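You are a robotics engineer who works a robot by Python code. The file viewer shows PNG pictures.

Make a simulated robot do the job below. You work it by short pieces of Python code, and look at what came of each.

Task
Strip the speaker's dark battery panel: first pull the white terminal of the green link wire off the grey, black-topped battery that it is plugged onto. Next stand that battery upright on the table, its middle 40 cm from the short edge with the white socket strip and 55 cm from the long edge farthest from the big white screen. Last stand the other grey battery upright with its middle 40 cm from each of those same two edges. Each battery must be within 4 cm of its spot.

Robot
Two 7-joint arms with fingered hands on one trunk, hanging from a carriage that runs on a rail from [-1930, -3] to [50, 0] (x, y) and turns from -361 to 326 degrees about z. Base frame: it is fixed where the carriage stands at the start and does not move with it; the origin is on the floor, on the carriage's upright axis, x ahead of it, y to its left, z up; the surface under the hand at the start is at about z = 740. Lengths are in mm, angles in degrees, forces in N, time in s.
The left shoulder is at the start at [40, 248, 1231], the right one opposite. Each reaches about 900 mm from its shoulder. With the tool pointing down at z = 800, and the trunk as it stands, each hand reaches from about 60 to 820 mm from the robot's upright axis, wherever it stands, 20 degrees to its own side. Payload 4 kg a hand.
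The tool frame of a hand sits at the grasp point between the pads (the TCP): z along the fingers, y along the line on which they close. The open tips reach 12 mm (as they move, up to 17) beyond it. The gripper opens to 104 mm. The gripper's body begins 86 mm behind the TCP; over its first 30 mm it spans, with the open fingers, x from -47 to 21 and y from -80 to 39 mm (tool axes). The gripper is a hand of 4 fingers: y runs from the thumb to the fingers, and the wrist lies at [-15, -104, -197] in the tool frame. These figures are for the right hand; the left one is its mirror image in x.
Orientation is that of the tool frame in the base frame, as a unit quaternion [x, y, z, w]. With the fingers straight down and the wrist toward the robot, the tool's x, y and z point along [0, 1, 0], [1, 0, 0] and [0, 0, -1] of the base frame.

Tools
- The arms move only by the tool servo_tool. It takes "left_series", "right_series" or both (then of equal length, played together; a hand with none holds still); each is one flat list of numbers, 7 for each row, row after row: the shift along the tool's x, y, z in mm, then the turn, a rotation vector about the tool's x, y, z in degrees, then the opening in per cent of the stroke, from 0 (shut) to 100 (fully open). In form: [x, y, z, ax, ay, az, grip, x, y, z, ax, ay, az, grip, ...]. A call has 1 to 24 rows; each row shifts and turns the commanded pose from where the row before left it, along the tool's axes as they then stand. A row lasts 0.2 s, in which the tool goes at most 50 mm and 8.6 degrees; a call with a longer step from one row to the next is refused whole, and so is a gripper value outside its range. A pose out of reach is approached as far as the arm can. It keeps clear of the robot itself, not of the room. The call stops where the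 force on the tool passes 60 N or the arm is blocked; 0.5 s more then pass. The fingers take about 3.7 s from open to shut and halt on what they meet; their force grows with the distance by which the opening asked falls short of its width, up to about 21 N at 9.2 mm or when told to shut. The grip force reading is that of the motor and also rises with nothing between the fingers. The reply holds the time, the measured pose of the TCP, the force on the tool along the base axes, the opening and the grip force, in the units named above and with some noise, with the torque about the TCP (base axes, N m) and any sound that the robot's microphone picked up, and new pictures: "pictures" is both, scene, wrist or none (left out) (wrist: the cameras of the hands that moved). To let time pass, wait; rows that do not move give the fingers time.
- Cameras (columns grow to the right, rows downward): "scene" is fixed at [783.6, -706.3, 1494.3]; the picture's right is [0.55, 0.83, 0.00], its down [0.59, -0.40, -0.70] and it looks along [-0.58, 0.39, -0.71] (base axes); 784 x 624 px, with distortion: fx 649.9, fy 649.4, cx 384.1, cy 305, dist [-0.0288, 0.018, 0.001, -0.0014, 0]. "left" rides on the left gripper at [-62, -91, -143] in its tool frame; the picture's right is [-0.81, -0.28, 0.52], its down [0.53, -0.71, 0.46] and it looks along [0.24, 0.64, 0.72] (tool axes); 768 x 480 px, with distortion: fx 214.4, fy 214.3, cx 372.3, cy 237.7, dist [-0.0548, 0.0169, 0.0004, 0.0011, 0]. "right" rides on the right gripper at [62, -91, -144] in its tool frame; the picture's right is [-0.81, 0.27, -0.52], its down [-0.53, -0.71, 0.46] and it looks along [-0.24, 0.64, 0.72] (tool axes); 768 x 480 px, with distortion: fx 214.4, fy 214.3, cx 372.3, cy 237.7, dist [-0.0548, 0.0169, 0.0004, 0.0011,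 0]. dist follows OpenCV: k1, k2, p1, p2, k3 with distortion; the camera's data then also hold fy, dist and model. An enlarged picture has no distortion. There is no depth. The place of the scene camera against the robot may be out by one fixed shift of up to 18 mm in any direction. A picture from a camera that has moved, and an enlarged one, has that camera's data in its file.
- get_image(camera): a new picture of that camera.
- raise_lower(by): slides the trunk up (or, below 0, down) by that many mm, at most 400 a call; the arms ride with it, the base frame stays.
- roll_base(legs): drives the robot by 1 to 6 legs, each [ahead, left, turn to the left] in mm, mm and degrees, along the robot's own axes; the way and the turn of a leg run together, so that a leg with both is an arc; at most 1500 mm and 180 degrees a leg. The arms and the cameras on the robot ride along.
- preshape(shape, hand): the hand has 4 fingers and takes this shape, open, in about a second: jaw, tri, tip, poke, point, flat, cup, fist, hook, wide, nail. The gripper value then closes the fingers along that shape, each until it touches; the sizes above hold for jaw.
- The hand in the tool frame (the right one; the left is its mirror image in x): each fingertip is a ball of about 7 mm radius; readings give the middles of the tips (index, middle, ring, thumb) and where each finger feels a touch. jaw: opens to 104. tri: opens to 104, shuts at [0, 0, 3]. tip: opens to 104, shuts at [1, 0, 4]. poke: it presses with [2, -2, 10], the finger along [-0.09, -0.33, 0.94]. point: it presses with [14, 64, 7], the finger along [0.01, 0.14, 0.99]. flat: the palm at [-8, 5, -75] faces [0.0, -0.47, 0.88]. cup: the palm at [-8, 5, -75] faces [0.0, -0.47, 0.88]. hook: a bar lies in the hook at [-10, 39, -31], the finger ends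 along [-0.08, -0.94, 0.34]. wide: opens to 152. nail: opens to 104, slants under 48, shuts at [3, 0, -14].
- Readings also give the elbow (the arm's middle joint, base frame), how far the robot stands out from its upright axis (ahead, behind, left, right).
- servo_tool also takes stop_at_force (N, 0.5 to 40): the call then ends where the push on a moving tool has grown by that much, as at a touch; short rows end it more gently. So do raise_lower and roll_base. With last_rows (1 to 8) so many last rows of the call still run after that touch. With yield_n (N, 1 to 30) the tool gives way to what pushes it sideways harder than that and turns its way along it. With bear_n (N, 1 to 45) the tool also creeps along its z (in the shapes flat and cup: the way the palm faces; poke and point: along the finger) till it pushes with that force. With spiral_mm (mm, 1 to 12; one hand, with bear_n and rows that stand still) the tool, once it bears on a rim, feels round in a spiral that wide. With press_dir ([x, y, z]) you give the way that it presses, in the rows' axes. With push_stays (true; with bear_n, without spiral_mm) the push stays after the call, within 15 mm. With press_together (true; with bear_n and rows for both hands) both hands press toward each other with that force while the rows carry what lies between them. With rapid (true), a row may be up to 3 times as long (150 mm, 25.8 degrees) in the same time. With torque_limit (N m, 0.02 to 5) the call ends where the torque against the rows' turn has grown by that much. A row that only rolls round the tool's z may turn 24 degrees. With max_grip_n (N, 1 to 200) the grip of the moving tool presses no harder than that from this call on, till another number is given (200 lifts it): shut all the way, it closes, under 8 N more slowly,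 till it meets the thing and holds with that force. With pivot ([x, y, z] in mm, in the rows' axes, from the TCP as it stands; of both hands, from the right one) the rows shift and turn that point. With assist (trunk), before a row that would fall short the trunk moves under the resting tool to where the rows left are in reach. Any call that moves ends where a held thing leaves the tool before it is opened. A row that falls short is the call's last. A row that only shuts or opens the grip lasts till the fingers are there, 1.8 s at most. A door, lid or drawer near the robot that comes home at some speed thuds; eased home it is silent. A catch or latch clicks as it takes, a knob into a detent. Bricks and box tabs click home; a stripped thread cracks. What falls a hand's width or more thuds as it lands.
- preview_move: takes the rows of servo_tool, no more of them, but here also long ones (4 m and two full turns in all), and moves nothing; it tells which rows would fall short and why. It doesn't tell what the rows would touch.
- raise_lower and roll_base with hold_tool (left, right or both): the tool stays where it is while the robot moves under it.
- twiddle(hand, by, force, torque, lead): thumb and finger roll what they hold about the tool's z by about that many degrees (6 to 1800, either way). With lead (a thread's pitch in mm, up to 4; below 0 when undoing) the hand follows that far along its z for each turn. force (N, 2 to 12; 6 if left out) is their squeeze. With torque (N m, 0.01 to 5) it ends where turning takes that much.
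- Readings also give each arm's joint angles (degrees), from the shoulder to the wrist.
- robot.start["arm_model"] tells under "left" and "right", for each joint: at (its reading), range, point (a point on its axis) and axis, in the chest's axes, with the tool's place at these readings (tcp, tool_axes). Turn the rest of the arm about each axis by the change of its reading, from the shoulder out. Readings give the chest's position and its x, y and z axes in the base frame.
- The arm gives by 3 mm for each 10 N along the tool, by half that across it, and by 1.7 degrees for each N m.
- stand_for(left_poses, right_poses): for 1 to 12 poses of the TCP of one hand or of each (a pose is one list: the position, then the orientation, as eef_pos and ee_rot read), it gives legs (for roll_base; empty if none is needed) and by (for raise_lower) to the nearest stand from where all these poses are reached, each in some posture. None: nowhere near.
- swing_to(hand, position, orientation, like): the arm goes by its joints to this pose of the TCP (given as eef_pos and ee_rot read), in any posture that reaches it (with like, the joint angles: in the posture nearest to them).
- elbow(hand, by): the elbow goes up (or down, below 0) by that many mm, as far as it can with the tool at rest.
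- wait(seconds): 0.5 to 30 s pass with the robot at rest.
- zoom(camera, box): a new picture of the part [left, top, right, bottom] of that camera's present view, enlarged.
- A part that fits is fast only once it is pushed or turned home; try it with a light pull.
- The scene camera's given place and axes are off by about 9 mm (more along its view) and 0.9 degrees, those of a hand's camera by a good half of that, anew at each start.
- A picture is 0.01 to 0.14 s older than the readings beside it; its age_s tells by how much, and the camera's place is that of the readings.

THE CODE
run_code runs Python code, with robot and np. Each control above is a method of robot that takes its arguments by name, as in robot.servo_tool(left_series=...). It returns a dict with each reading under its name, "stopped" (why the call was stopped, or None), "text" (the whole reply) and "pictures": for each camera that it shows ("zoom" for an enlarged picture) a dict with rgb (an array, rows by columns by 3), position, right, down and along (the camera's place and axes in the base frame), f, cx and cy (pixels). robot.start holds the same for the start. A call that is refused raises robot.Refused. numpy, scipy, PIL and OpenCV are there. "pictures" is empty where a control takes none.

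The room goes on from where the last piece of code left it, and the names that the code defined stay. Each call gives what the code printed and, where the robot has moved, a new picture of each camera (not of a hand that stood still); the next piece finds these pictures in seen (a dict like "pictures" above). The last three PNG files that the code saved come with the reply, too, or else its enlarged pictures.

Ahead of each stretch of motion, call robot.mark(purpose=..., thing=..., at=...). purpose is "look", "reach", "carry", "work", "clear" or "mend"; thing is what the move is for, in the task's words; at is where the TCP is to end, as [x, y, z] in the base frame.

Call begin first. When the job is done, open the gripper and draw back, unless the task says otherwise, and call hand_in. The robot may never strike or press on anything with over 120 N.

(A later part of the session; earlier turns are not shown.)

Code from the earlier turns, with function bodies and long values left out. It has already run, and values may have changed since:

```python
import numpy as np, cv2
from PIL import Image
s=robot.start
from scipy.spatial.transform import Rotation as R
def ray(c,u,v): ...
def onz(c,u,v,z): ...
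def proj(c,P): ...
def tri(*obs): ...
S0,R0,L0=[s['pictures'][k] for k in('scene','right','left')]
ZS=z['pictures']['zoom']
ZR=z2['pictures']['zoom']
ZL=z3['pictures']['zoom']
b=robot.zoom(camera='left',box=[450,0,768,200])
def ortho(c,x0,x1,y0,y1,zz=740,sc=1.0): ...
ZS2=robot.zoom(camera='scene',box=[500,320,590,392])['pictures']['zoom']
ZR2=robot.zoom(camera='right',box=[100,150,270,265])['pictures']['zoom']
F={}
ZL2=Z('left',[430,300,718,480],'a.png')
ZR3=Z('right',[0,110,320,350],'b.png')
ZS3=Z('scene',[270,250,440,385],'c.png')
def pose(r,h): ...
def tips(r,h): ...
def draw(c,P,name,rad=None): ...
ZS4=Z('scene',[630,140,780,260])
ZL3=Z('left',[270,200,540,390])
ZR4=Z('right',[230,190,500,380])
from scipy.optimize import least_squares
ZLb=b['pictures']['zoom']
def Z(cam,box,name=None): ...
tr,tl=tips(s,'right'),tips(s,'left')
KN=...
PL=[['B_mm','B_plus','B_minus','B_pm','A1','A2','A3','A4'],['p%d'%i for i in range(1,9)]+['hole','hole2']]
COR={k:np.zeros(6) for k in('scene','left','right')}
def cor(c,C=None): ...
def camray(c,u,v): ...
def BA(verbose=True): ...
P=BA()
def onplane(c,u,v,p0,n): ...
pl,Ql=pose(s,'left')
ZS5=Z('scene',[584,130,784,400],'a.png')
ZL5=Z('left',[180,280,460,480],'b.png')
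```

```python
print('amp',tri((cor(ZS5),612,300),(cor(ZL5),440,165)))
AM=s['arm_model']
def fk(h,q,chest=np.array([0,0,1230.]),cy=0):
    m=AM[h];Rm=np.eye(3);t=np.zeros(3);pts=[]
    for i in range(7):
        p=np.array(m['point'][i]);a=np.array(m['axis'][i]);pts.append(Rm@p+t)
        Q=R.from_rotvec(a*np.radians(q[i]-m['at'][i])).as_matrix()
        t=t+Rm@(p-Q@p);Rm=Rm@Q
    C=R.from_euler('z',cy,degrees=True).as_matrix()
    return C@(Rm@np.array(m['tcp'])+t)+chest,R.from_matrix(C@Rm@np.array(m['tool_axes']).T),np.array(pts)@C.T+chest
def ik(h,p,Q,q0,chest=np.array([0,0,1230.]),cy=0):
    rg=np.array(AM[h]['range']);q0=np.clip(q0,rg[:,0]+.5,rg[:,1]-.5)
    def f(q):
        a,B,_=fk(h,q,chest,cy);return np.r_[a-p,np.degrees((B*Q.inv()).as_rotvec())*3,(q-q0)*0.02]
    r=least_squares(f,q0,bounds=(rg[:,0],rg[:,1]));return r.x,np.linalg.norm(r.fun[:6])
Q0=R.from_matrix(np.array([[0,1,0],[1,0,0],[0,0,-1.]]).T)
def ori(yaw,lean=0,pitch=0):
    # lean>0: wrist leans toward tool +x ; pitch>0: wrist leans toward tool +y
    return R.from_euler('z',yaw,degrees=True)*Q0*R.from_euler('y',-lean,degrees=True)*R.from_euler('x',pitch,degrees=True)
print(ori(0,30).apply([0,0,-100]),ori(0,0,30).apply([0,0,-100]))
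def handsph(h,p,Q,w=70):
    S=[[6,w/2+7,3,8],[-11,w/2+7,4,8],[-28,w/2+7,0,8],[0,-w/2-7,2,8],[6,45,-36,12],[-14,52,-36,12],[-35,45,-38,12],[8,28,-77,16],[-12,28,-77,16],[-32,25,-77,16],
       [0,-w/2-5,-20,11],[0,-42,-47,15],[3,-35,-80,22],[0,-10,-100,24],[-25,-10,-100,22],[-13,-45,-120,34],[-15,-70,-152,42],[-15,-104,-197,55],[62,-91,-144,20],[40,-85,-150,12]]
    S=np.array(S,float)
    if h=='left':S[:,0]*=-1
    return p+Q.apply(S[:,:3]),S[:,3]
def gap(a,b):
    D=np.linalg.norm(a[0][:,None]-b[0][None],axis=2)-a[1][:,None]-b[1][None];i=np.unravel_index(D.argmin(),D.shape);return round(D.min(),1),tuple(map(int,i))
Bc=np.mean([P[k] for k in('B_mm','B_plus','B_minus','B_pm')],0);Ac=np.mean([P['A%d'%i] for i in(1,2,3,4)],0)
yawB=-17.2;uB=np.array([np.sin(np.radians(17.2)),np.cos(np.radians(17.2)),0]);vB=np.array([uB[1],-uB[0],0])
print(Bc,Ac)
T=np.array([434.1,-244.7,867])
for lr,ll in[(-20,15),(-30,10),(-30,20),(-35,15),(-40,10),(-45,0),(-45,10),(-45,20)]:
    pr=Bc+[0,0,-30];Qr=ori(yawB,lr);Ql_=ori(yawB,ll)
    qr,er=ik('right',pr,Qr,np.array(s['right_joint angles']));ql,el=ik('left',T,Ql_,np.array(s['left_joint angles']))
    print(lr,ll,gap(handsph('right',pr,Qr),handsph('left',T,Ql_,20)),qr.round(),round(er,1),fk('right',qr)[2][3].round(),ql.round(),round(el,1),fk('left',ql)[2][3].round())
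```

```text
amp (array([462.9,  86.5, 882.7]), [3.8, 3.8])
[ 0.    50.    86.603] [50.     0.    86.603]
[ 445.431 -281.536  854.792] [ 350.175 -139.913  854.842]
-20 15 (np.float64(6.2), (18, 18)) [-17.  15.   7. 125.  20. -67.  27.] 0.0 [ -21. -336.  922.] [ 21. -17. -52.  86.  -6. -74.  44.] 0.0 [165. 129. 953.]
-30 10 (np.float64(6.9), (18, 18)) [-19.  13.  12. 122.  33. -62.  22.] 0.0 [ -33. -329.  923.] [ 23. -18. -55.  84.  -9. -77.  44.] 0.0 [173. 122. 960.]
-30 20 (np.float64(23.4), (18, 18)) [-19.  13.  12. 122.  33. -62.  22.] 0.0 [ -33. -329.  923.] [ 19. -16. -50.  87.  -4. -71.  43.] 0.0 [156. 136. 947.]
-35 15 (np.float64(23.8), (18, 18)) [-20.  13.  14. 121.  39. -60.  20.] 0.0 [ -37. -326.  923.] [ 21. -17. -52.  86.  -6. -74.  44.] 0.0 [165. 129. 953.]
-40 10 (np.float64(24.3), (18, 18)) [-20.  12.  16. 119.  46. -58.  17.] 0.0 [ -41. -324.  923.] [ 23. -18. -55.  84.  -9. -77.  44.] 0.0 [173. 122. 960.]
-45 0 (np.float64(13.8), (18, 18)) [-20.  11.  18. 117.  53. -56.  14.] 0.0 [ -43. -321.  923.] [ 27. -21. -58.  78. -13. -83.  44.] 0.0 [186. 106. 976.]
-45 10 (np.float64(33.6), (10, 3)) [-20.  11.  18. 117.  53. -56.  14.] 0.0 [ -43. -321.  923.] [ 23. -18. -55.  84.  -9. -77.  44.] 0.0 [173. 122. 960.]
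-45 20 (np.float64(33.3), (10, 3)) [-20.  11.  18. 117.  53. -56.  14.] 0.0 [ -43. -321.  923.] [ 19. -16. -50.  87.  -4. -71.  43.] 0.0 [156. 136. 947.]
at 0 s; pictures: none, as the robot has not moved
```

```python
from scipy.spatial.transform import Slerp
from scipy.interpolate import BSpline
last=s
def curve(pts):
    pts=np.array(pts,float);n=len(pts);k=min(2,n-1)
    t=np.r_[np.zeros(k),np.linspace(0,1,n-k+1),np.ones(k)]
    C=BSpline(t,pts,k)(np.linspace(0,1,400));L=np.r_[0,np.cumsum(np.linalg.norm(np.diff(C,axis=0),axis=1))]
    return C,L
def ease(n,a=0.25,b=0.3):
    t=(np.arange(n)+.5)/n;v=np.minimum(1,np.minimum(t/a if a else 1,(1-t)/b if b else 1))*np.ones(n);return np.cumsum(v)/v.sum()
def path(h,via,Q1,n,g0,g1=None,rot=(0,1),start=None,a=.25,b=.3):
    p,Q=start or pose(last,h);C,L=curve([p]+list(via));u=ease(n,a,b);g1=g0 if g1 is None else g1
    sl=Slerp([0,1],R.concatenate([Q,Q if Q1 is None else Q1]));out=[]
    for i,x in enumerate(u):
        pp=np.array([np.interp(x*L[-1],L,C[:,j]) for j in range(3)])
        out.append((pp,sl(float(np.clip((x-rot[0])/(rot[1]-rot[0]),0,1))),g0+(g1-g0)*(i+1)/n))
    return out
def rows(h,pa,start=None):
    p,Q=start or pose(last,h);o=[]
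    for pp,QQ,g in pa:
        o.append(np.r_[Q.inv().apply(pp-p),np.degrees((Q.inv()*QQ).as_rotvec()),g]);p,Q=pp,QQ
    o=np.array(o);print(h,'rows',len(o),'max step',np.linalg.norm(o[:,:3],axis=1).max().round(1),np.linalg.norm(o[:,3:6],axis=1).max().round(1))
    return [float(x) for x in o.round(3).ravel()]
def show(r,hs=('left','right')):
    print('stopped:',r['stopped'])
    for l in r['text'].split('\n'):
        if any(l.startswith(o) for o in('left','right') if o not in hs) or l.startswith(('chest axes','stands','trunk','robot x')): continue
        print(l)
def servo(**k):
    global last
    last=robot.servo_tool(**k);show(last);return last
QrB=ori(yawB,-32);gB=Bc+uB*4+[0,0,-21]
preB=gB+QrB.apply([0,0,-30])+[0,0,35]
pa=path('right',[preB+[0,-25,60],preB],QrB,10,100,rot=(0,.95))
rr=rows('right',pa);print(gB,preB)
print(robot.preview_move(right_series=rr)['text'])
q=np.array(s['right_joint angles'])
for nm,p_,Q_ in[('gB',gB,QrB),('putB',[280,-660,824],ori(-17,-32)),('putB',[280,-660,824],ori(-40,-32)),('gA',Ac+[0,0,-21],ori(58,0)),('gA',Ac+[0,0,-21],ori(58,10)),('putA',[130,-660,824],ori(0,0)),('putA',[130,-660,824],ori(-20,0)),('putA',[130,-660,824],ori(20,0))]:
    q,e=ik('right',np.array(p_),Q_,q);print(nm,q.round(),round(e,1),fk('right',q)[2][3].round())
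```

```text
right rows 10 max step 37.1 5.3
[ 446.614 -277.715  833.792] [ 441.913 -292.902  894.233]
every row is in reach
right fingertips at the last pose, as now bent (base frame): [[499.0, -303.0, 897.0], [496.0, -317.0, 887.0], [491.0, -333.0, 881.0], [386.0, -274.0, 894.0]]
gB [-19.  13.  13. 123.  35. -62.  23.] 0.0 [ -32. -329.  923.]
putB [-19.  31.  61.  79.  77. -83. -30.] 0.0 [ -33. -437.  975.]
putB [-20.  19.  65.  94.  64. -72. -10.] 0.0 [ -49. -378.  945.]
gA [-15.  20. -10. 132.  39. -82. -34.] 0.0 [  -8. -352.  925.]
gA [-19.  21. -13. 136.  28. -75. -35.] 0.0 [ -31. -356.  931.]
putA [-38.  16.  72. 102.  73. -80. -59.] 0.0 [-138. -365.  983.]
putA [-34.   9.  73. 109.  60. -75. -41.] 0.0 [-131. -328.  964.]
putA [-36.  22.  72.  94.  77. -91. -77.] 0.0 [-121. -396.  988.]
at 0 s; pictures: scene
```

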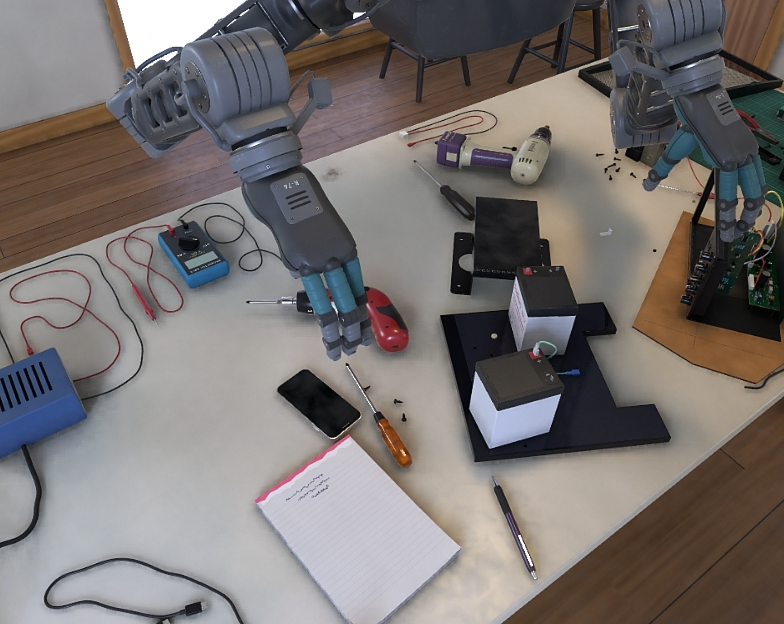

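```python
robot.mark(purpose='reach',thing='grey battery with the green link wire',at=[float(x) for x in gB.round()])
r1=servo(right_series=rr,pictures='both')
R1=r1['pictures']['right'];R1['cam']='right'
uv=proj(cor(R1),[P[k] for k in('B_mm','B_plus','B_minus','B_pm','Bb_mm')]);print(uv)
ZR10=Z('right',[190,190,450,353]);draw(cor(ZR10),[P[k] for k in('B_mm','B_plus','B_minus','B_pm','ttop','plus','minus','red_a','red_b','red_d')],'a.png')
ZS10=Z('scene',[450,290,600,410]);draw(cor(ZS10),tips(r1,'right'),'b.png',7)
```

```text
stopped: None
time_s: 2.5
left_eef_pos: [456.5, -47.1, 1021.9]
left_ee_rot: [0.707, 0.707, 0.001, 0.0]
left_ft_force: [0.4, -0.1, 1.1]
left_moment: [-0.01, 0.02, 0.01]
left_grip_width: 103.9
left_grasp_force: 0.0
left_shape: jaw
left_fingertips: [[-5.6, 58.3, 2.3], [10.8, 59.0, 4.0], [28.6, 59.4, -0.2], [0.0, -58.6, 1.8]]
left_joint angles: [30.3, -8.9, -43.6, 114.0, -12.2, -114.8, 38.0]
left_elbow: [220.4, 174.7, 965.5]
right_eef_pos: [441.2, -293.5, 894.5]
right_ee_rot: [0.774, 0.57, 0.222, -0.162]
right_ft_force: [-0.8, -0.2, -0.1]
right_moment: [-0.03, -0.02, -0.01]
right_grip_width: 103.9
right_grasp_force: 0.0
right_shape: jaw
right_fingertips: [[6.5, 57.4, 3.2], [-10.2, 59.1, 3.7], [-27.6, 58.8, -0.1], [0.1, -59.3, 2.9]]
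right_joint angles: [-23.0, 38.0, 11.4, 129.9, 41.9, -57.6, 44.6]
right_elbow: [-30.2, -450.7, 986.1]
right joints allow a turn about the tool's z of: [120.0, -210.0]
chest position: [1.2, -0.1, 1230.3]
[[398.403 342.215]
 [303.456 314.643]
 [332.068 257.702]
 [410.507 276.142]
 [388.8   365.258]]
at 2 s; pictures: scene, right, a.png, b.png
```

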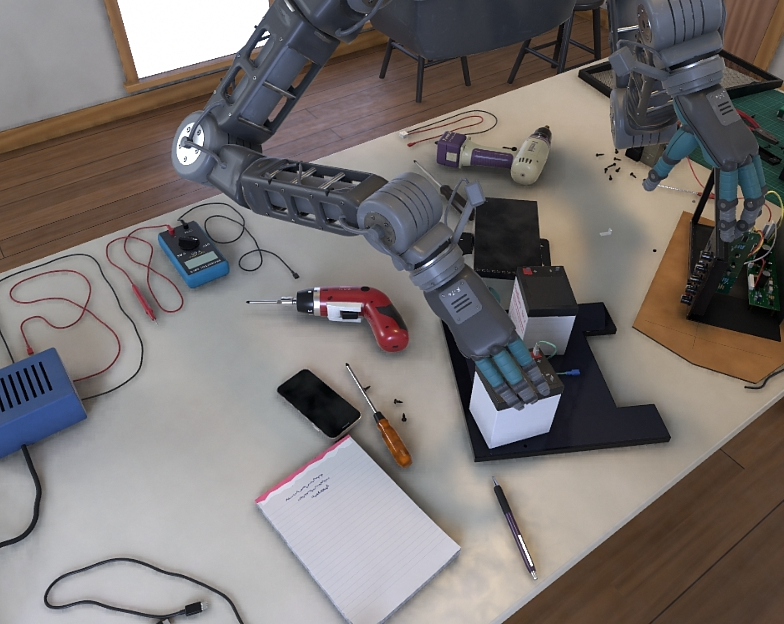

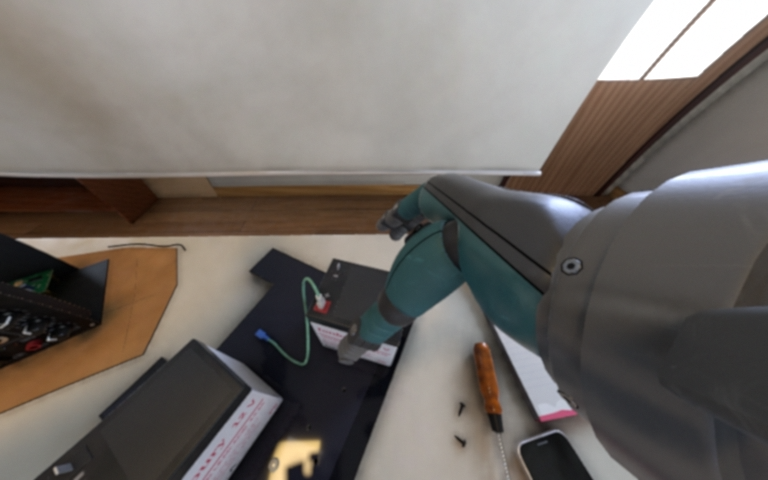

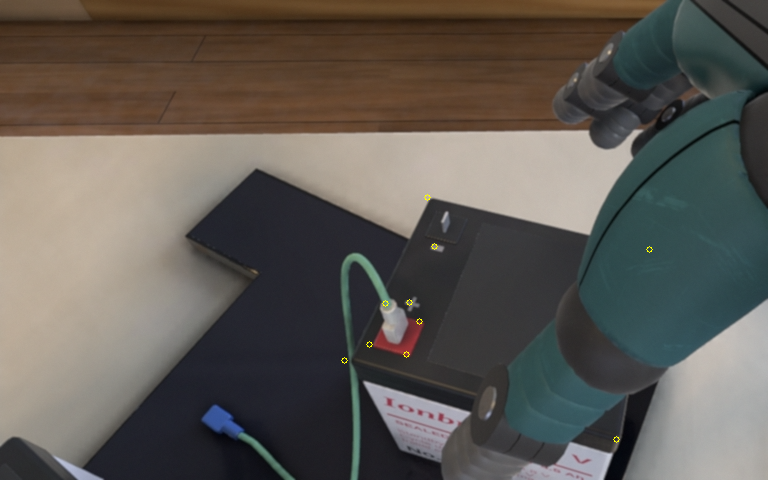

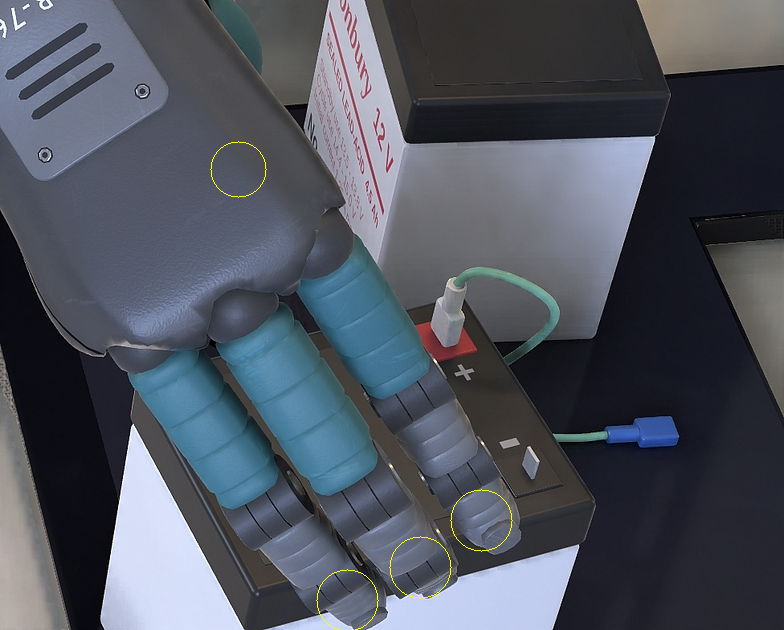

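```python
for k,uv in dict(B_minus=(431,198),B_plus=(353,361),B_mm=(618,441),ttop=(389,305),plus=(413,303),minus=(438,248),red_a=(411,355),red_b=(424,322),red_d=(373,345),p3=(256,169),p4=(186,236),p5=(259,272)).items(): F[k].append((ZR10,*uv))
t1=tips(r1,'right');KN+=[(ZS10,487,522,t1[0]),(ZS10,424,568,t1[1]),(ZS10,351,601,t1[2])]
P=BA(False)
Bc=np.mean([P[k] for k in('B_mm','B_plus','B_minus','B_pm')],0);Ac=np.mean([P['A%d'%i] for i in(1,2,3,4)],0);print(Bc,Ac,P['ttop'],P['p5'])
gB=Bc+uB*4+[0,0,-21]
pa=path('right',[gB+[0,0,25]-uB*3,gB],QrB,5,100,84)
pa+=[(gB,QrB,0)]
robot.mark(purpose='reach',thing='grey battery with the green link wire',at=[float(x) for x in gB.round()])
r2=servo(right_series=rows('right',pa),pictures='both')
ZR11=Z('right',[230,170,490,380],'a.png')
ZS11=Z('scene',[450,320,600,450],'b.png')
```

```text
{'scene': array([-16.809,  -1.431,   9.447,   0.434,   0.953,   0.492]), 'left': array([-0.929, -3.374,  5.018, -0.132,  0.421,  0.444]), 'right': array([-2.357,  0.113, -2.181, -0.176,  0.46 ,  0.084])} 62.956691465796105
[ 444.689 -281.482  853.904] [ 349.866 -139.76   853.907] [ 433.267 -244.573  876.465] [ 515.533 -142.945  754.129]
right rows 6 max step 17.1 0.1
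stopped: None
time_s: 5.7
left_eef_pos: [456.4, -47.0, 1021.9]
left_ee_rot: [0.707, 0.707, 0.001, 0.0]
left_ft_force: [0.1, 0.1, 1.0]
left_moment: [-0.02, 0.0, 0.02]
left_grip_width: 103.9
left_grasp_force: 0.1
left_shape: jaw
left_fingertips: [[-5.6, 58.3, 2.3], [10.8, 59.0, 4.0], [28.6, 59.4, -0.2], [0.0, -58.6, 1.8]]
left_joint angles: [30.3, -8.9, -43.6, 114.0, -12.2, -114.8, 38.0]
left_elbow: [220.4, 174.7, 965.5]
right_eef_pos: [447.8, -276.2, 833.9]
right_ee_rot: [0.774, 0.571, 0.221, -0.164]
right_ft_force: [0.7, -0.2, 0.7]
right_moment: [-0.06, -0.14, 0.05]
right_grip_width: 61.9
right_grasp_force: 20.5
right_shape: jaw
right_fingertips: [[6.1, 38.7, 4.2], [-11.1, 40.1, 3.8], [-27.0, 39.7, 0.3], [-0.3, -39.1, 3.1]]
right_touch: [[6.9, 34.3, 3.5], [-10.4, 34.9, 3.7], [-27.3, 34.7, 0.7], [1.1, -34.2, 3.0]]
right_joint angles: [-21.9, 33.9, 4.0, 123.2, 35.8, -50.9, 42.5]
right_elbow: [-30.8, -431.9, 968.9]
right joints allow a turn about the tool's z of: [80.0, -30.0]
chest position: [1.2, -0.1, 1230.3]
at 6 s; pictures: scene, right, a.png, b.png
```

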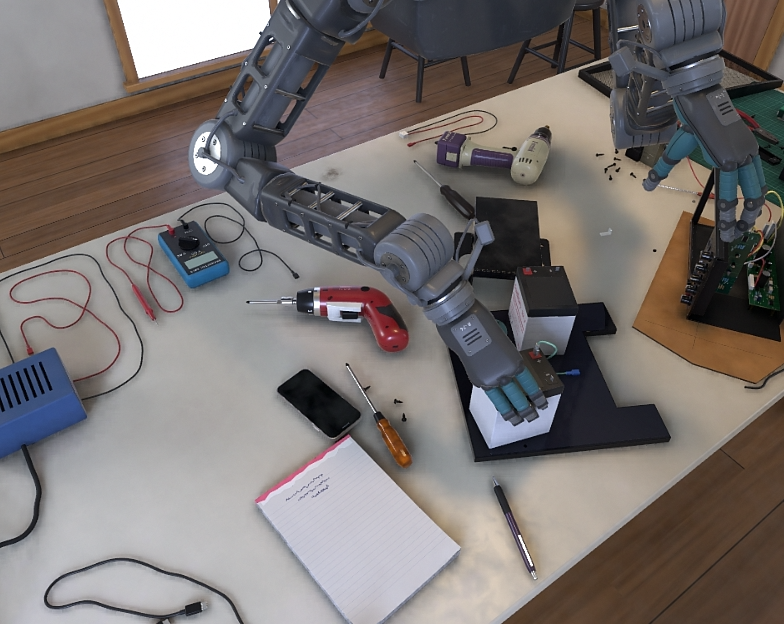

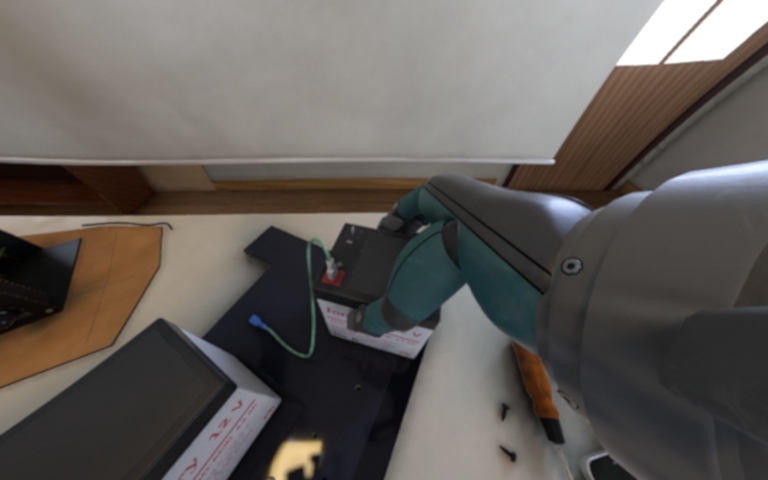

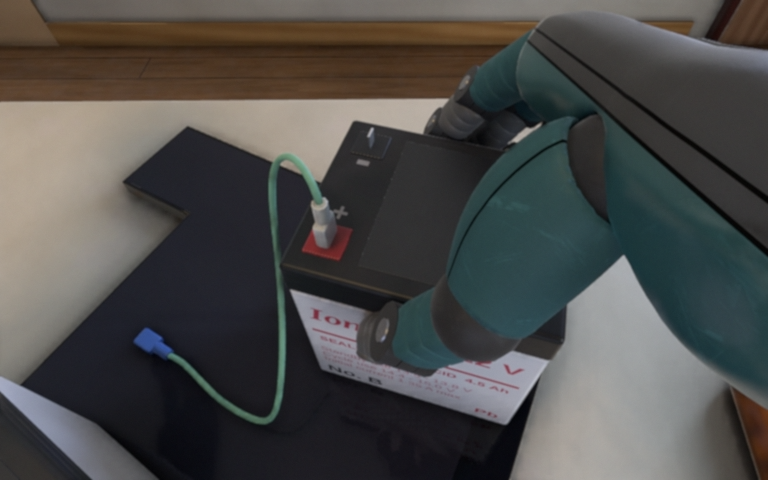

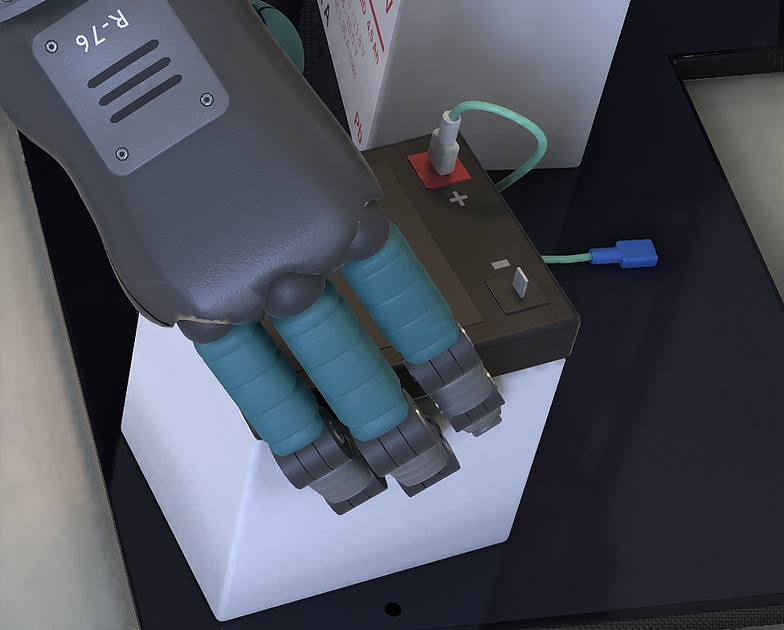

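```python
T=np.array([434.4,-244.6,866.])
robot.mark(purpose='reach',thing='white terminal of the green link wire',at=[float(x) for x in T.round()])
last=robot.preshape(shape='tip',hand='left');show(last,('left',))
QlT=ori(yawB,20)
preT=T+[0,0,42]+uB*6
pa=path('left',[preT+uB*25+[0,0,55],preT],QlT,13,100,28,rot=(0,.8))
rl=rows('left',pa)
print(robot.preview_move(left_series=rl)['text'])
print([gap(handsph('right',*pose(last,'right')),handsph('left',p,Q,g))[0] for p,Q,g in pa])
ZS12=Z('scene',[630,120,780,260],'b.png')
```

```text
stopped: None
time_s: 6.6
left_eef_pos: [456.5, -47.0, 1021.9]
left_ee_rot: [0.707, 0.707, 0.001, 0.0]
left_ft_force: [1.1, 0.0, 0.2]
left_moment: [0.0, -0.02, -0.01]
left_grip_width: 103.3
left_grasp_force: 0.0
left_shape: tip
left_fingertips: [[-0.9, 57.8, 3.5], [8.8, -3.4, -46.0], [25.4, -7.6, -50.9], [0.0, -58.6, 1.8]]
left_joint angles: [30.3, -8.9, -43.6, 114.0, -12.2, -114.8, 38.0]
left_elbow: [220.4, 174.7, 965.5]
chest position: [1.3, -0.1, 1230.3]
left rows 13 max step 24.2 3.5
every row is in reach
left fingertips at the last pose, as now bent (base frame): [[491.0, -258.0, 905.0], [441.0, -215.0, 947.0], [441.0, -198.0, 947.0], [380.0, -222.0, 905.0]]
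[np.float64(198.6), np.float64(191.4), np.float64(175.6), np.float64(155.1), np.float64(135.3), np.float64(116.4), np.float64(99.2), np.float64(84.7), np.float64(70.8), np.float64(57.5), np.float64(47.4), np.float64(42.7), np.float64(41.9)]
at 7 s; pictures: scene, b.png
```

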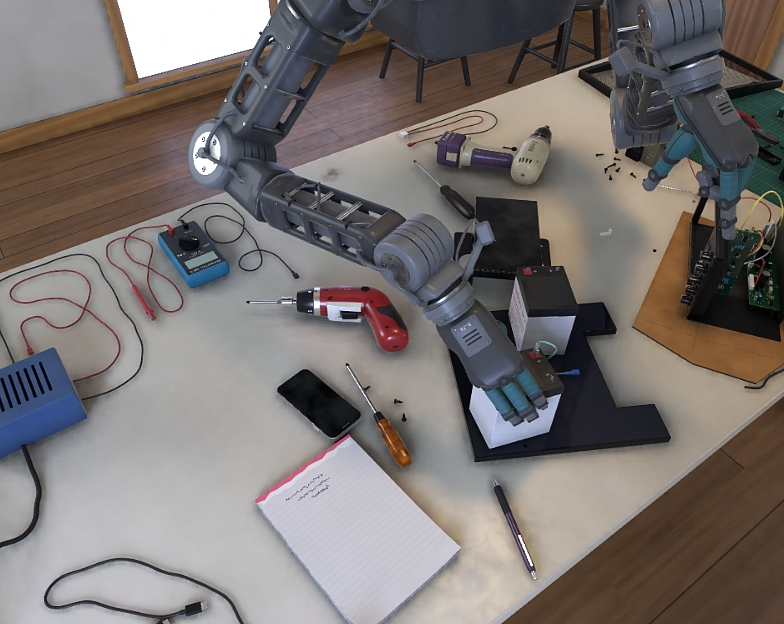

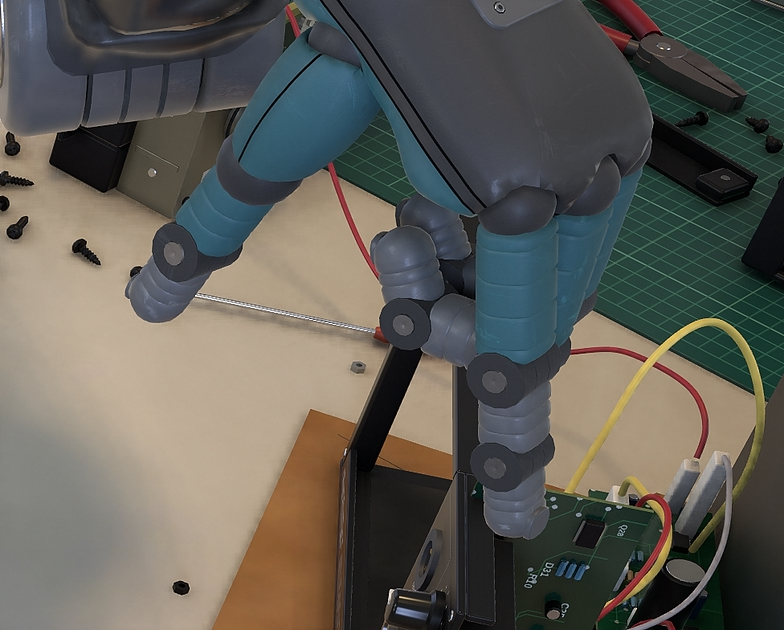

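```python
r3=servo(left_series=rl,pictures='both')
t3=tips(r3,'left');print(t3)
ZL12=Z('left',[290,220,480,350]);draw(cor(ZL12),[t3[0],t3[3],P['ttop'],P['red_a'],P['red_d'],P['B_plus'],P['B_minus']],'a.png')
ZS13=Z('scene',[495,290,605,390]);draw(cor(ZS13),[t3[0],t3[3]],'b.png',7)
ZR13=Z('right',[230,160,410,300]);draw(cor(ZR13),[t3[0],t3[3]],'c.png',7)
```

```text
stopped: None
time_s: 9.7
left_eef_pos: [436.4, -240.0, 907.7]
left_ee_rot: [0.791, 0.586, -0.141, 0.104]
left_ft_force: [-0.4, 0.0, -0.5]
left_moment: [-0.01, -0.01, 0.02]
left_grip_width: 32.5
left_grasp_force: 0.1
left_shape: tip
left_fingertips: [[-0.5, 22.4, 3.5], [9.1, -3.3, -47.5], [25.8, -7.4, -56.2], [0.2, -23.6, 3.4]]
left_joint angles: [48.9, -1.7, -74.3, 91.4, 21.1, -71.9, 72.7]
left_elbow: [287.6, 207.0, 1025.3]
right_eef_pos: [447.9, -276.2, 833.8]
right_ee_rot: [0.774, 0.571, 0.221, -0.164]
right_ft_force: [0.4, 1.0, 1.7]
right_moment: [-0.04, -0.1, 0.04]
right_grip_width: 61.8
right_grasp_force: 21.0
right_shape: jaw
right_fingertips: [[6.1, 38.7, 4.2], [-11.1, 40.1, 3.8], [-27.0, 39.7, 0.3], [-0.3, -39.1, 3.1]]
right_touch: [[6.7, 34.6, 2.9], [-10.8, 35.1, 4.6], [-26.8, 34.5, 0.2], [1.1, -33.9, 3.5]]
right_joint angles: [-21.9, 33.9, 3.9, 123.1, 35.9, -50.8, 42.5]
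right_elbow: [-30.8, -431.9, 968.9]
left joints allow a turn about the tool's z of: [140.0, -50.0]
chest position: [-1.3, 0.4, 1230.2]
[[ 457.337 -248.131  904.571]
 [ 440.537 -215.199  949.146]
 [ 442.059 -196.139  951.553]
 [ 413.535 -234.065  904.457]]
at 10 s; pictures: scene, left, a.png, b.png, c.png
```

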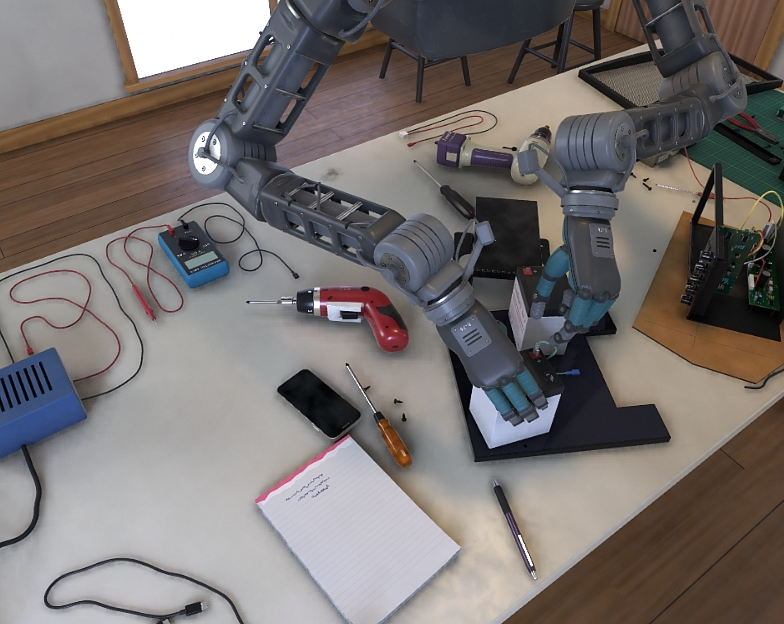

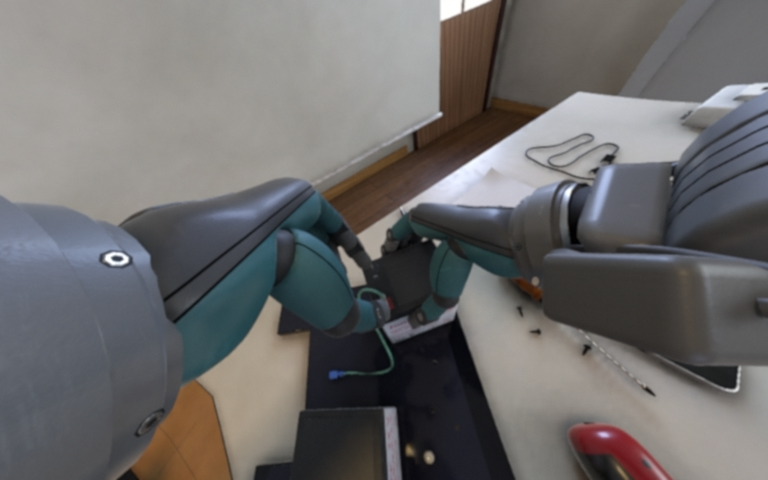

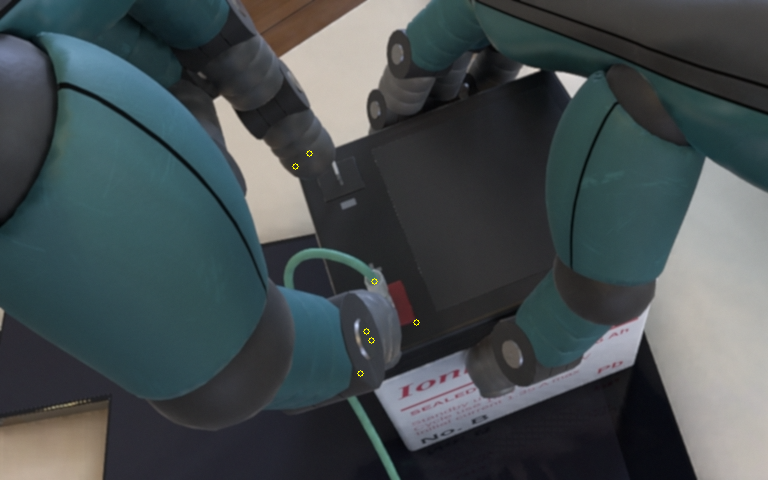

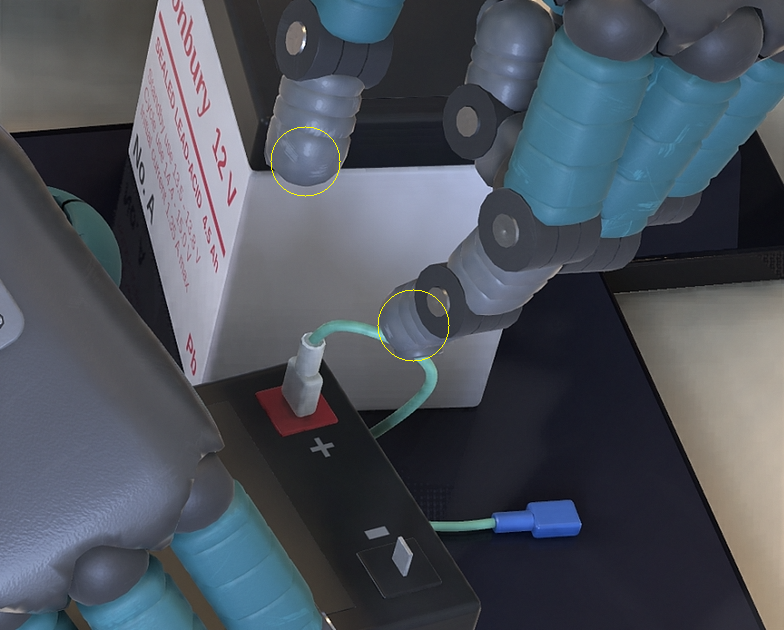

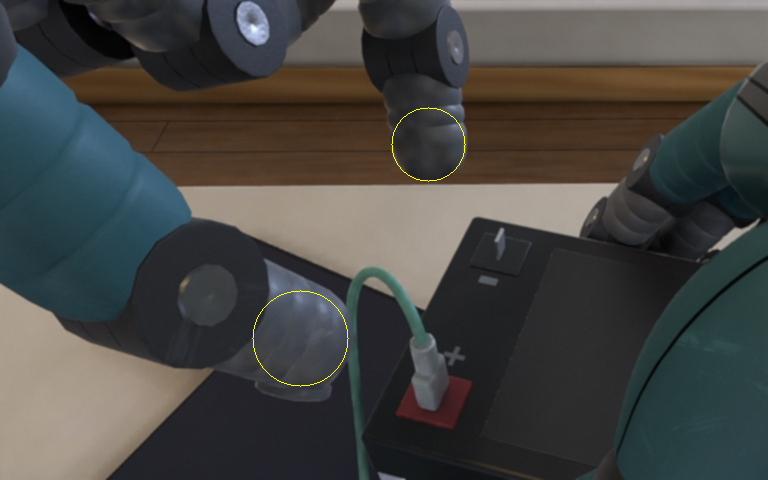

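```python
cs,cr=cor(ZS13),cor(ZR13)
for n,a_,b_ in[('top',(314,340),(422,341)),('body',(302,388),(430,387)),('base',(297,410),(434,402)),('red_a',(256,391),(453,429)),('red_b',(283,436),(472,381)),('thumb',(306,154),(302,339)),('index',(416,322),(429,145)),('tab',(403,548),(501,236))]:
    print(n,*tri((cs,*a_),(cr,*b_)))
print(t3[[0,3]])
L3=r3['pictures']['left'];L3['cam']='left'
ZL13=Z('left',[540,60,768,202],'a.png')
```

```text
top [ 433.7 -245.2  876.1] [0.6, 0.6]
body [ 433.2 -244.7  860.5] [0.8, 0.8]
base [ 433.5 -244.7  854. ] [0.7, 0.7]
red_a [ 425.9 -249.5  855.9] [0.8, 0.8]
red_b [ 437.7 -252.9  855.4] [0.6, 0.6]
thumb [ 413.  -234.3  905.6] [0.6, 0.6]
index [ 457.2 -247.9  904.9] [0.5, 0.5]
tab [ 475.4 -258.4  862. ] [0.6, 0.6]
[[ 457.337 -248.131  904.571]
 [ 413.535 -234.065  904.457]]
at 10 s; pictures: a.png
```

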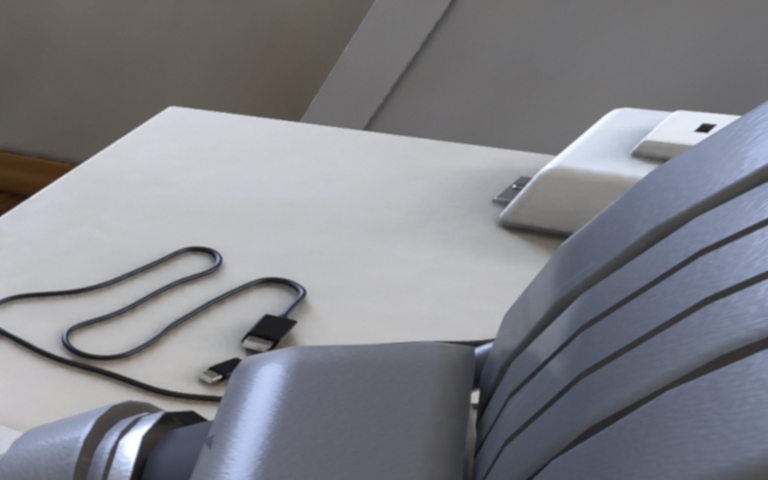

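```python
print('table corner',onz(cor(ZL13),171,106,744),tri((cor(ZL13),171,106),(cor(ZR),367,125)))
T=np.array([433.9,-244.8,864.])-QlT.apply([-0.3,-0.4,3.7]);print(T)
robot.mark(purpose='reach',thing='white terminal of the green link wire',at=[float(x) for x in T.round()])
pa=path('left',[T+[0,0,18],T],QlT,6,26,18)
r4=servo(left_series=rows('left',pa),stop_at_force=6,pictures='none')
t4=tips(r4,'left');print(t4[[0,3]],t4[[0,3]].mean(0))
ZS14=Z('scene',[500,315,590,390]);draw(cor(ZS14),[t4[0],t4[3]],'b.png',7)
ZR14=Z('right',[265,215,395,305]);draw(cor(ZR14),[t4[0],t4[3]],'c.png',7)
ZL14=Z('left',[310,240,450,330],'a.png')
```

```text
table corner [  624.236 -1048.42    744.   ] (array([  636.1, -1076.4,   735.3]), [3.4, 3.4])
[ 434.74  -243.44   867.374]
left rows 6 max step 9.1 0.1
stopped: None
time_s: 12.0
left_eef_pos: [436.7, -243.1, 867.8]
left_ee_rot: [0.794, 0.583, -0.141, 0.102]
left_ft_force: [-0.3, -0.2, -0.4]
left_moment: [0.01, 0.02, 0.05]
left_grip_width: 16.7
left_grasp_force: 0.0
left_shape: tip
left_fingertips: [[-0.3, 16.1, 3.7], [9.1, -3.3, -47.5], [25.8, -7.4, -56.2], [-0.6, -17.3, 2.4]]
left_joint angles: [47.6, -1.6, -77.7, 87.2, 19.7, -66.2, 73.9]
left_elbow: [283.9, 207.6, 1016.8]
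right_eef_pos: [448.0, -275.8, 834.0]
right_ee_rot: [0.773, 0.571, 0.221, -0.164]
right_ft_force: [0.2, 0.7, 1.3]
right_moment: [-0.01, -0.11, 0.11]
right_grip_width: 62.0
right_grasp_force: 20.9
right_shape: jaw
right_fingertips: [[5.2, 38.6, 3.3], [-11.1, 40.1, 3.8], [-27.0, 39.7, 0.3], [-0.3, -39.1, 3.1]]
right_touch: [[4.8, 34.9, 2.8], [-11.4, 35.4, 4.4], [-28.2, 35.0, 0.0], [-0.4, -33.7, 2.8]]
right_joint angles: [-21.9, 34.0, 3.9, 123.0, 36.0, -50.7, 42.4]
right_elbow: [-32.0, -431.0, 971.7]
left joints allow a turn about the tool's z of: [50.0, -50.0]
chest position: [1.0, 0.0, 1232.1]
[[ 451.587 -249.403  864.388]
 [ 419.776 -239.233  865.793]] [ 435.681 -244.318  865.09 ]
at 12 s; pictures: scene, left, b.png, c.png, a.png
```

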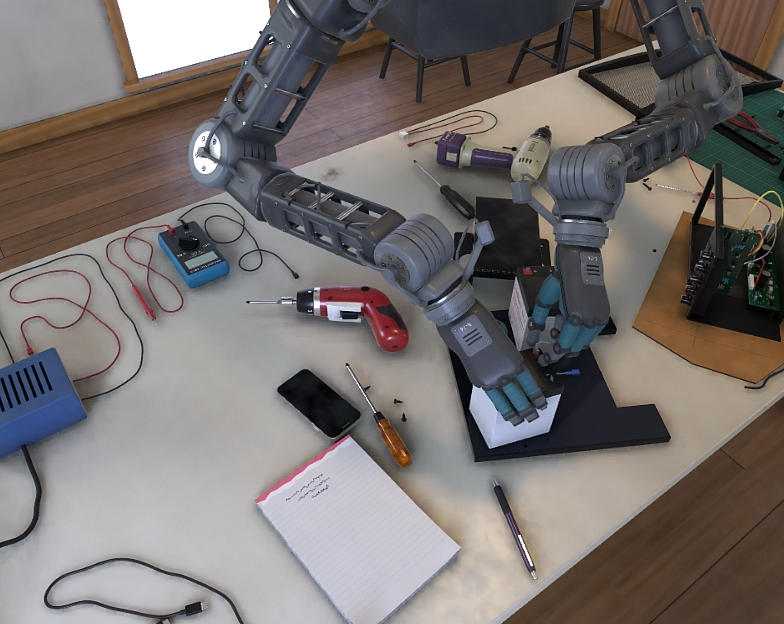

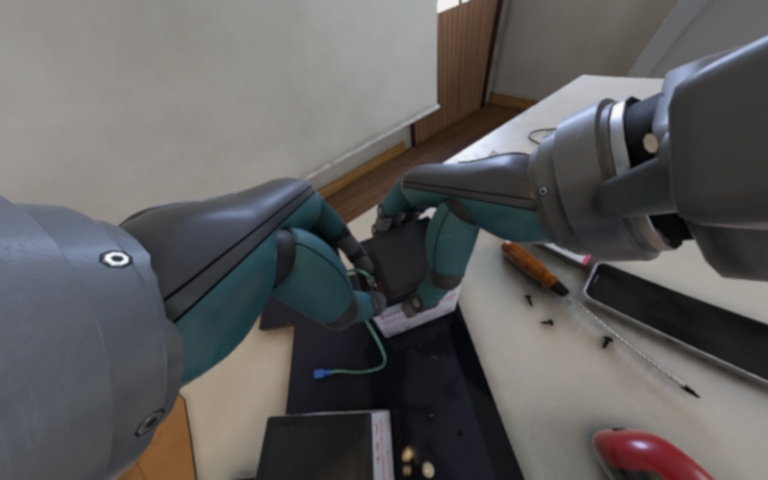

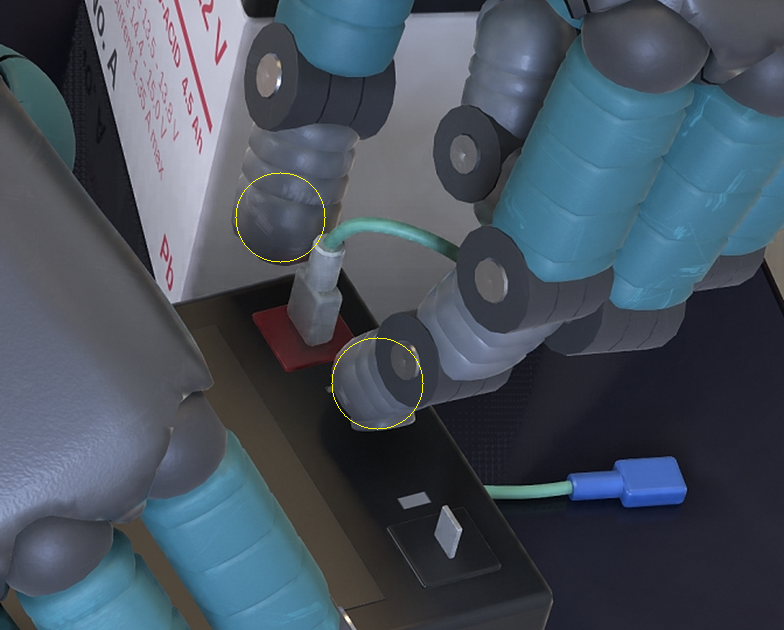

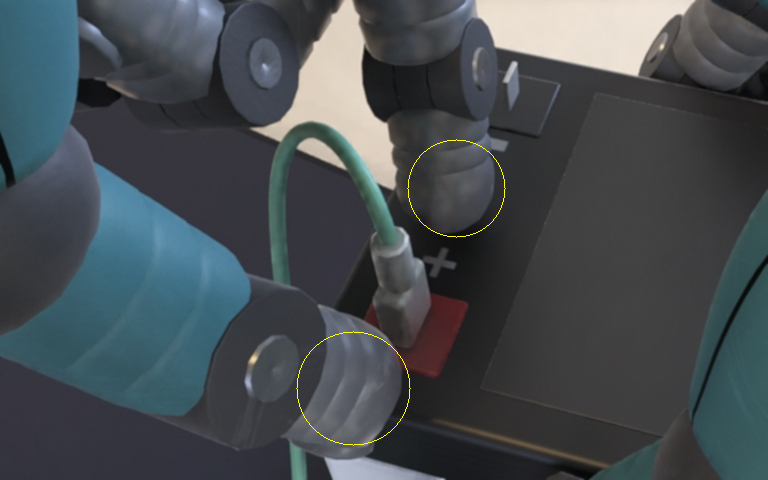

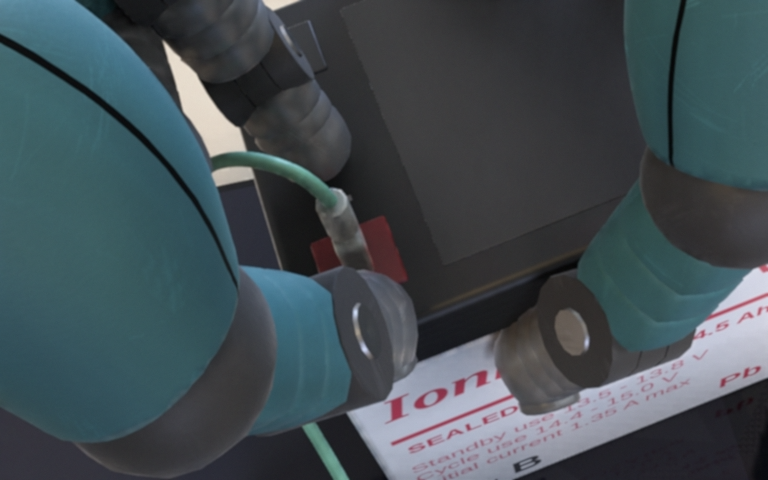

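```python
cs,cr=cor(ZS14),cor(ZR14);M={}
for n,a_,b_ in[('top',(329,243),(390,238)),('red_a',(251,313),(437,376)),('red_b',(286,371),(468,302)),('thumb',(280,218),(345,386)),('index',(378,385),(446,185))]:
    M[n],e=tri((cs,*a_),(cr,*b_));print(n,M[n],e)
d=(M['thumb']+M['index'])/2-M['top'];print(d@uB,d@vB,d[2],(M['thumb']-M['index'])@uB)
```

```text
top [ 433.8 -244.2  876.4] [0.7, 0.7]
red_a [ 426.3 -248.4  855.8] [0.7, 0.7]
red_b [ 437.8 -251.9  855.6] [0.8, 0.8]
thumb [ 419.9 -238.6  865.5] [0.5, 0.5]
index [ 451.9 -248.6  864. ] [0.7, 0.7]
1.1941539223658886 1.8286597304304626 -11.649999999999977 0.0901260198139433
at 12 s; pictures: none, as the robot has not moved
```

```python
def rel(h,steps):
    Q=pose(last,h)[1];o=[]
    for d,g in steps: o+=list(Q.inv().apply(np.array(d,float)))+[0,0,0,g]
    return [float(x) for x in o]
r5=servo(left_series=rel('left',[(-1.1*uB-1.6*vB+[0,0,-.3],14),([0,0,0],0),([0,0,0],0),([0,0,0],0)]),pictures='none')
t5=tips(r5,'left');print(t5[[0,3]],t5[[0,3]].mean(0))
ZS15=Z('scene',[500,315,590,390],'b.png')
ZR15=Z('right',[265,215,395,305],'c.png')
```

```text
stopped: None
time_s: 13.7
left_eef_pos: [433.3, -244.7, 866.1]
left_ee_rot: [0.794, 0.583, -0.141, 0.102]
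left_ft_force: [-0.1, 0.4, -0.4]
left_mean force: [-0.06, 0.06, -0.01]
left_moment: [0.04, -0.01, 0.08]
left_grip_width: 7.1
left_grasp_force: 20.6
left_shape: tip
left_fingertips: [[-0.9, 7.9, 2.7], [9.1, -4.0, -54.9], [25.1, -7.1, -62.7], [0.2, -9.3, 1.8]]
left_touch: [[-1.9, 3.9, 2.9], -, -, [0.2, -4.0, 2.0]]
left_joint angles: [47.4, -1.6, -77.9, 87.5, 19.3, -66.5, 74.2]
left_elbow: [279.8, 210.8, 1018.5]
right_eef_pos: [448.0, -275.8, 834.0]
right_ee_rot: [0.773, 0.571, 0.221, -0.164]
right_ft_force: [1.2, -0.2, 0.8]
right_mean force: [0.98, 0.48, 0.31]
right_moment: [-0.03, -0.17, 0.15]
right_grip_width: 62.0
right_grasp_force: 21.4
right_shape: jaw
right_fingertips: [[5.2, 38.6, 3.3], [-11.1, 40.1, 3.8], [-27.0, 39.7, 0.3], [-0.3, -39.1, 3.1]]
right_touch: [[4.5, 34.6, 2.7], [-11.6, 35.3, 3.5], [-28.4, 34.8, -0.3], [-0.1, -34.3, 3.1]]
right_joint angles: [-21.9, 34.0, 3.9, 123.0, 36.0, -50.7, 42.3]
right_elbow: [-32.0, -431.0, 971.7]
left joints allow a turn about the tool's z of: [50.0, -50.0]
chest position: [1.1, 0.1, 1232.1]
[[ 440.3   -248.756  863.853]
 [ 424.295 -242.319  864.363]] [ 432.298 -245.538  864.108]
at 14 s; pictures: scene, left, b.png, c.png
```

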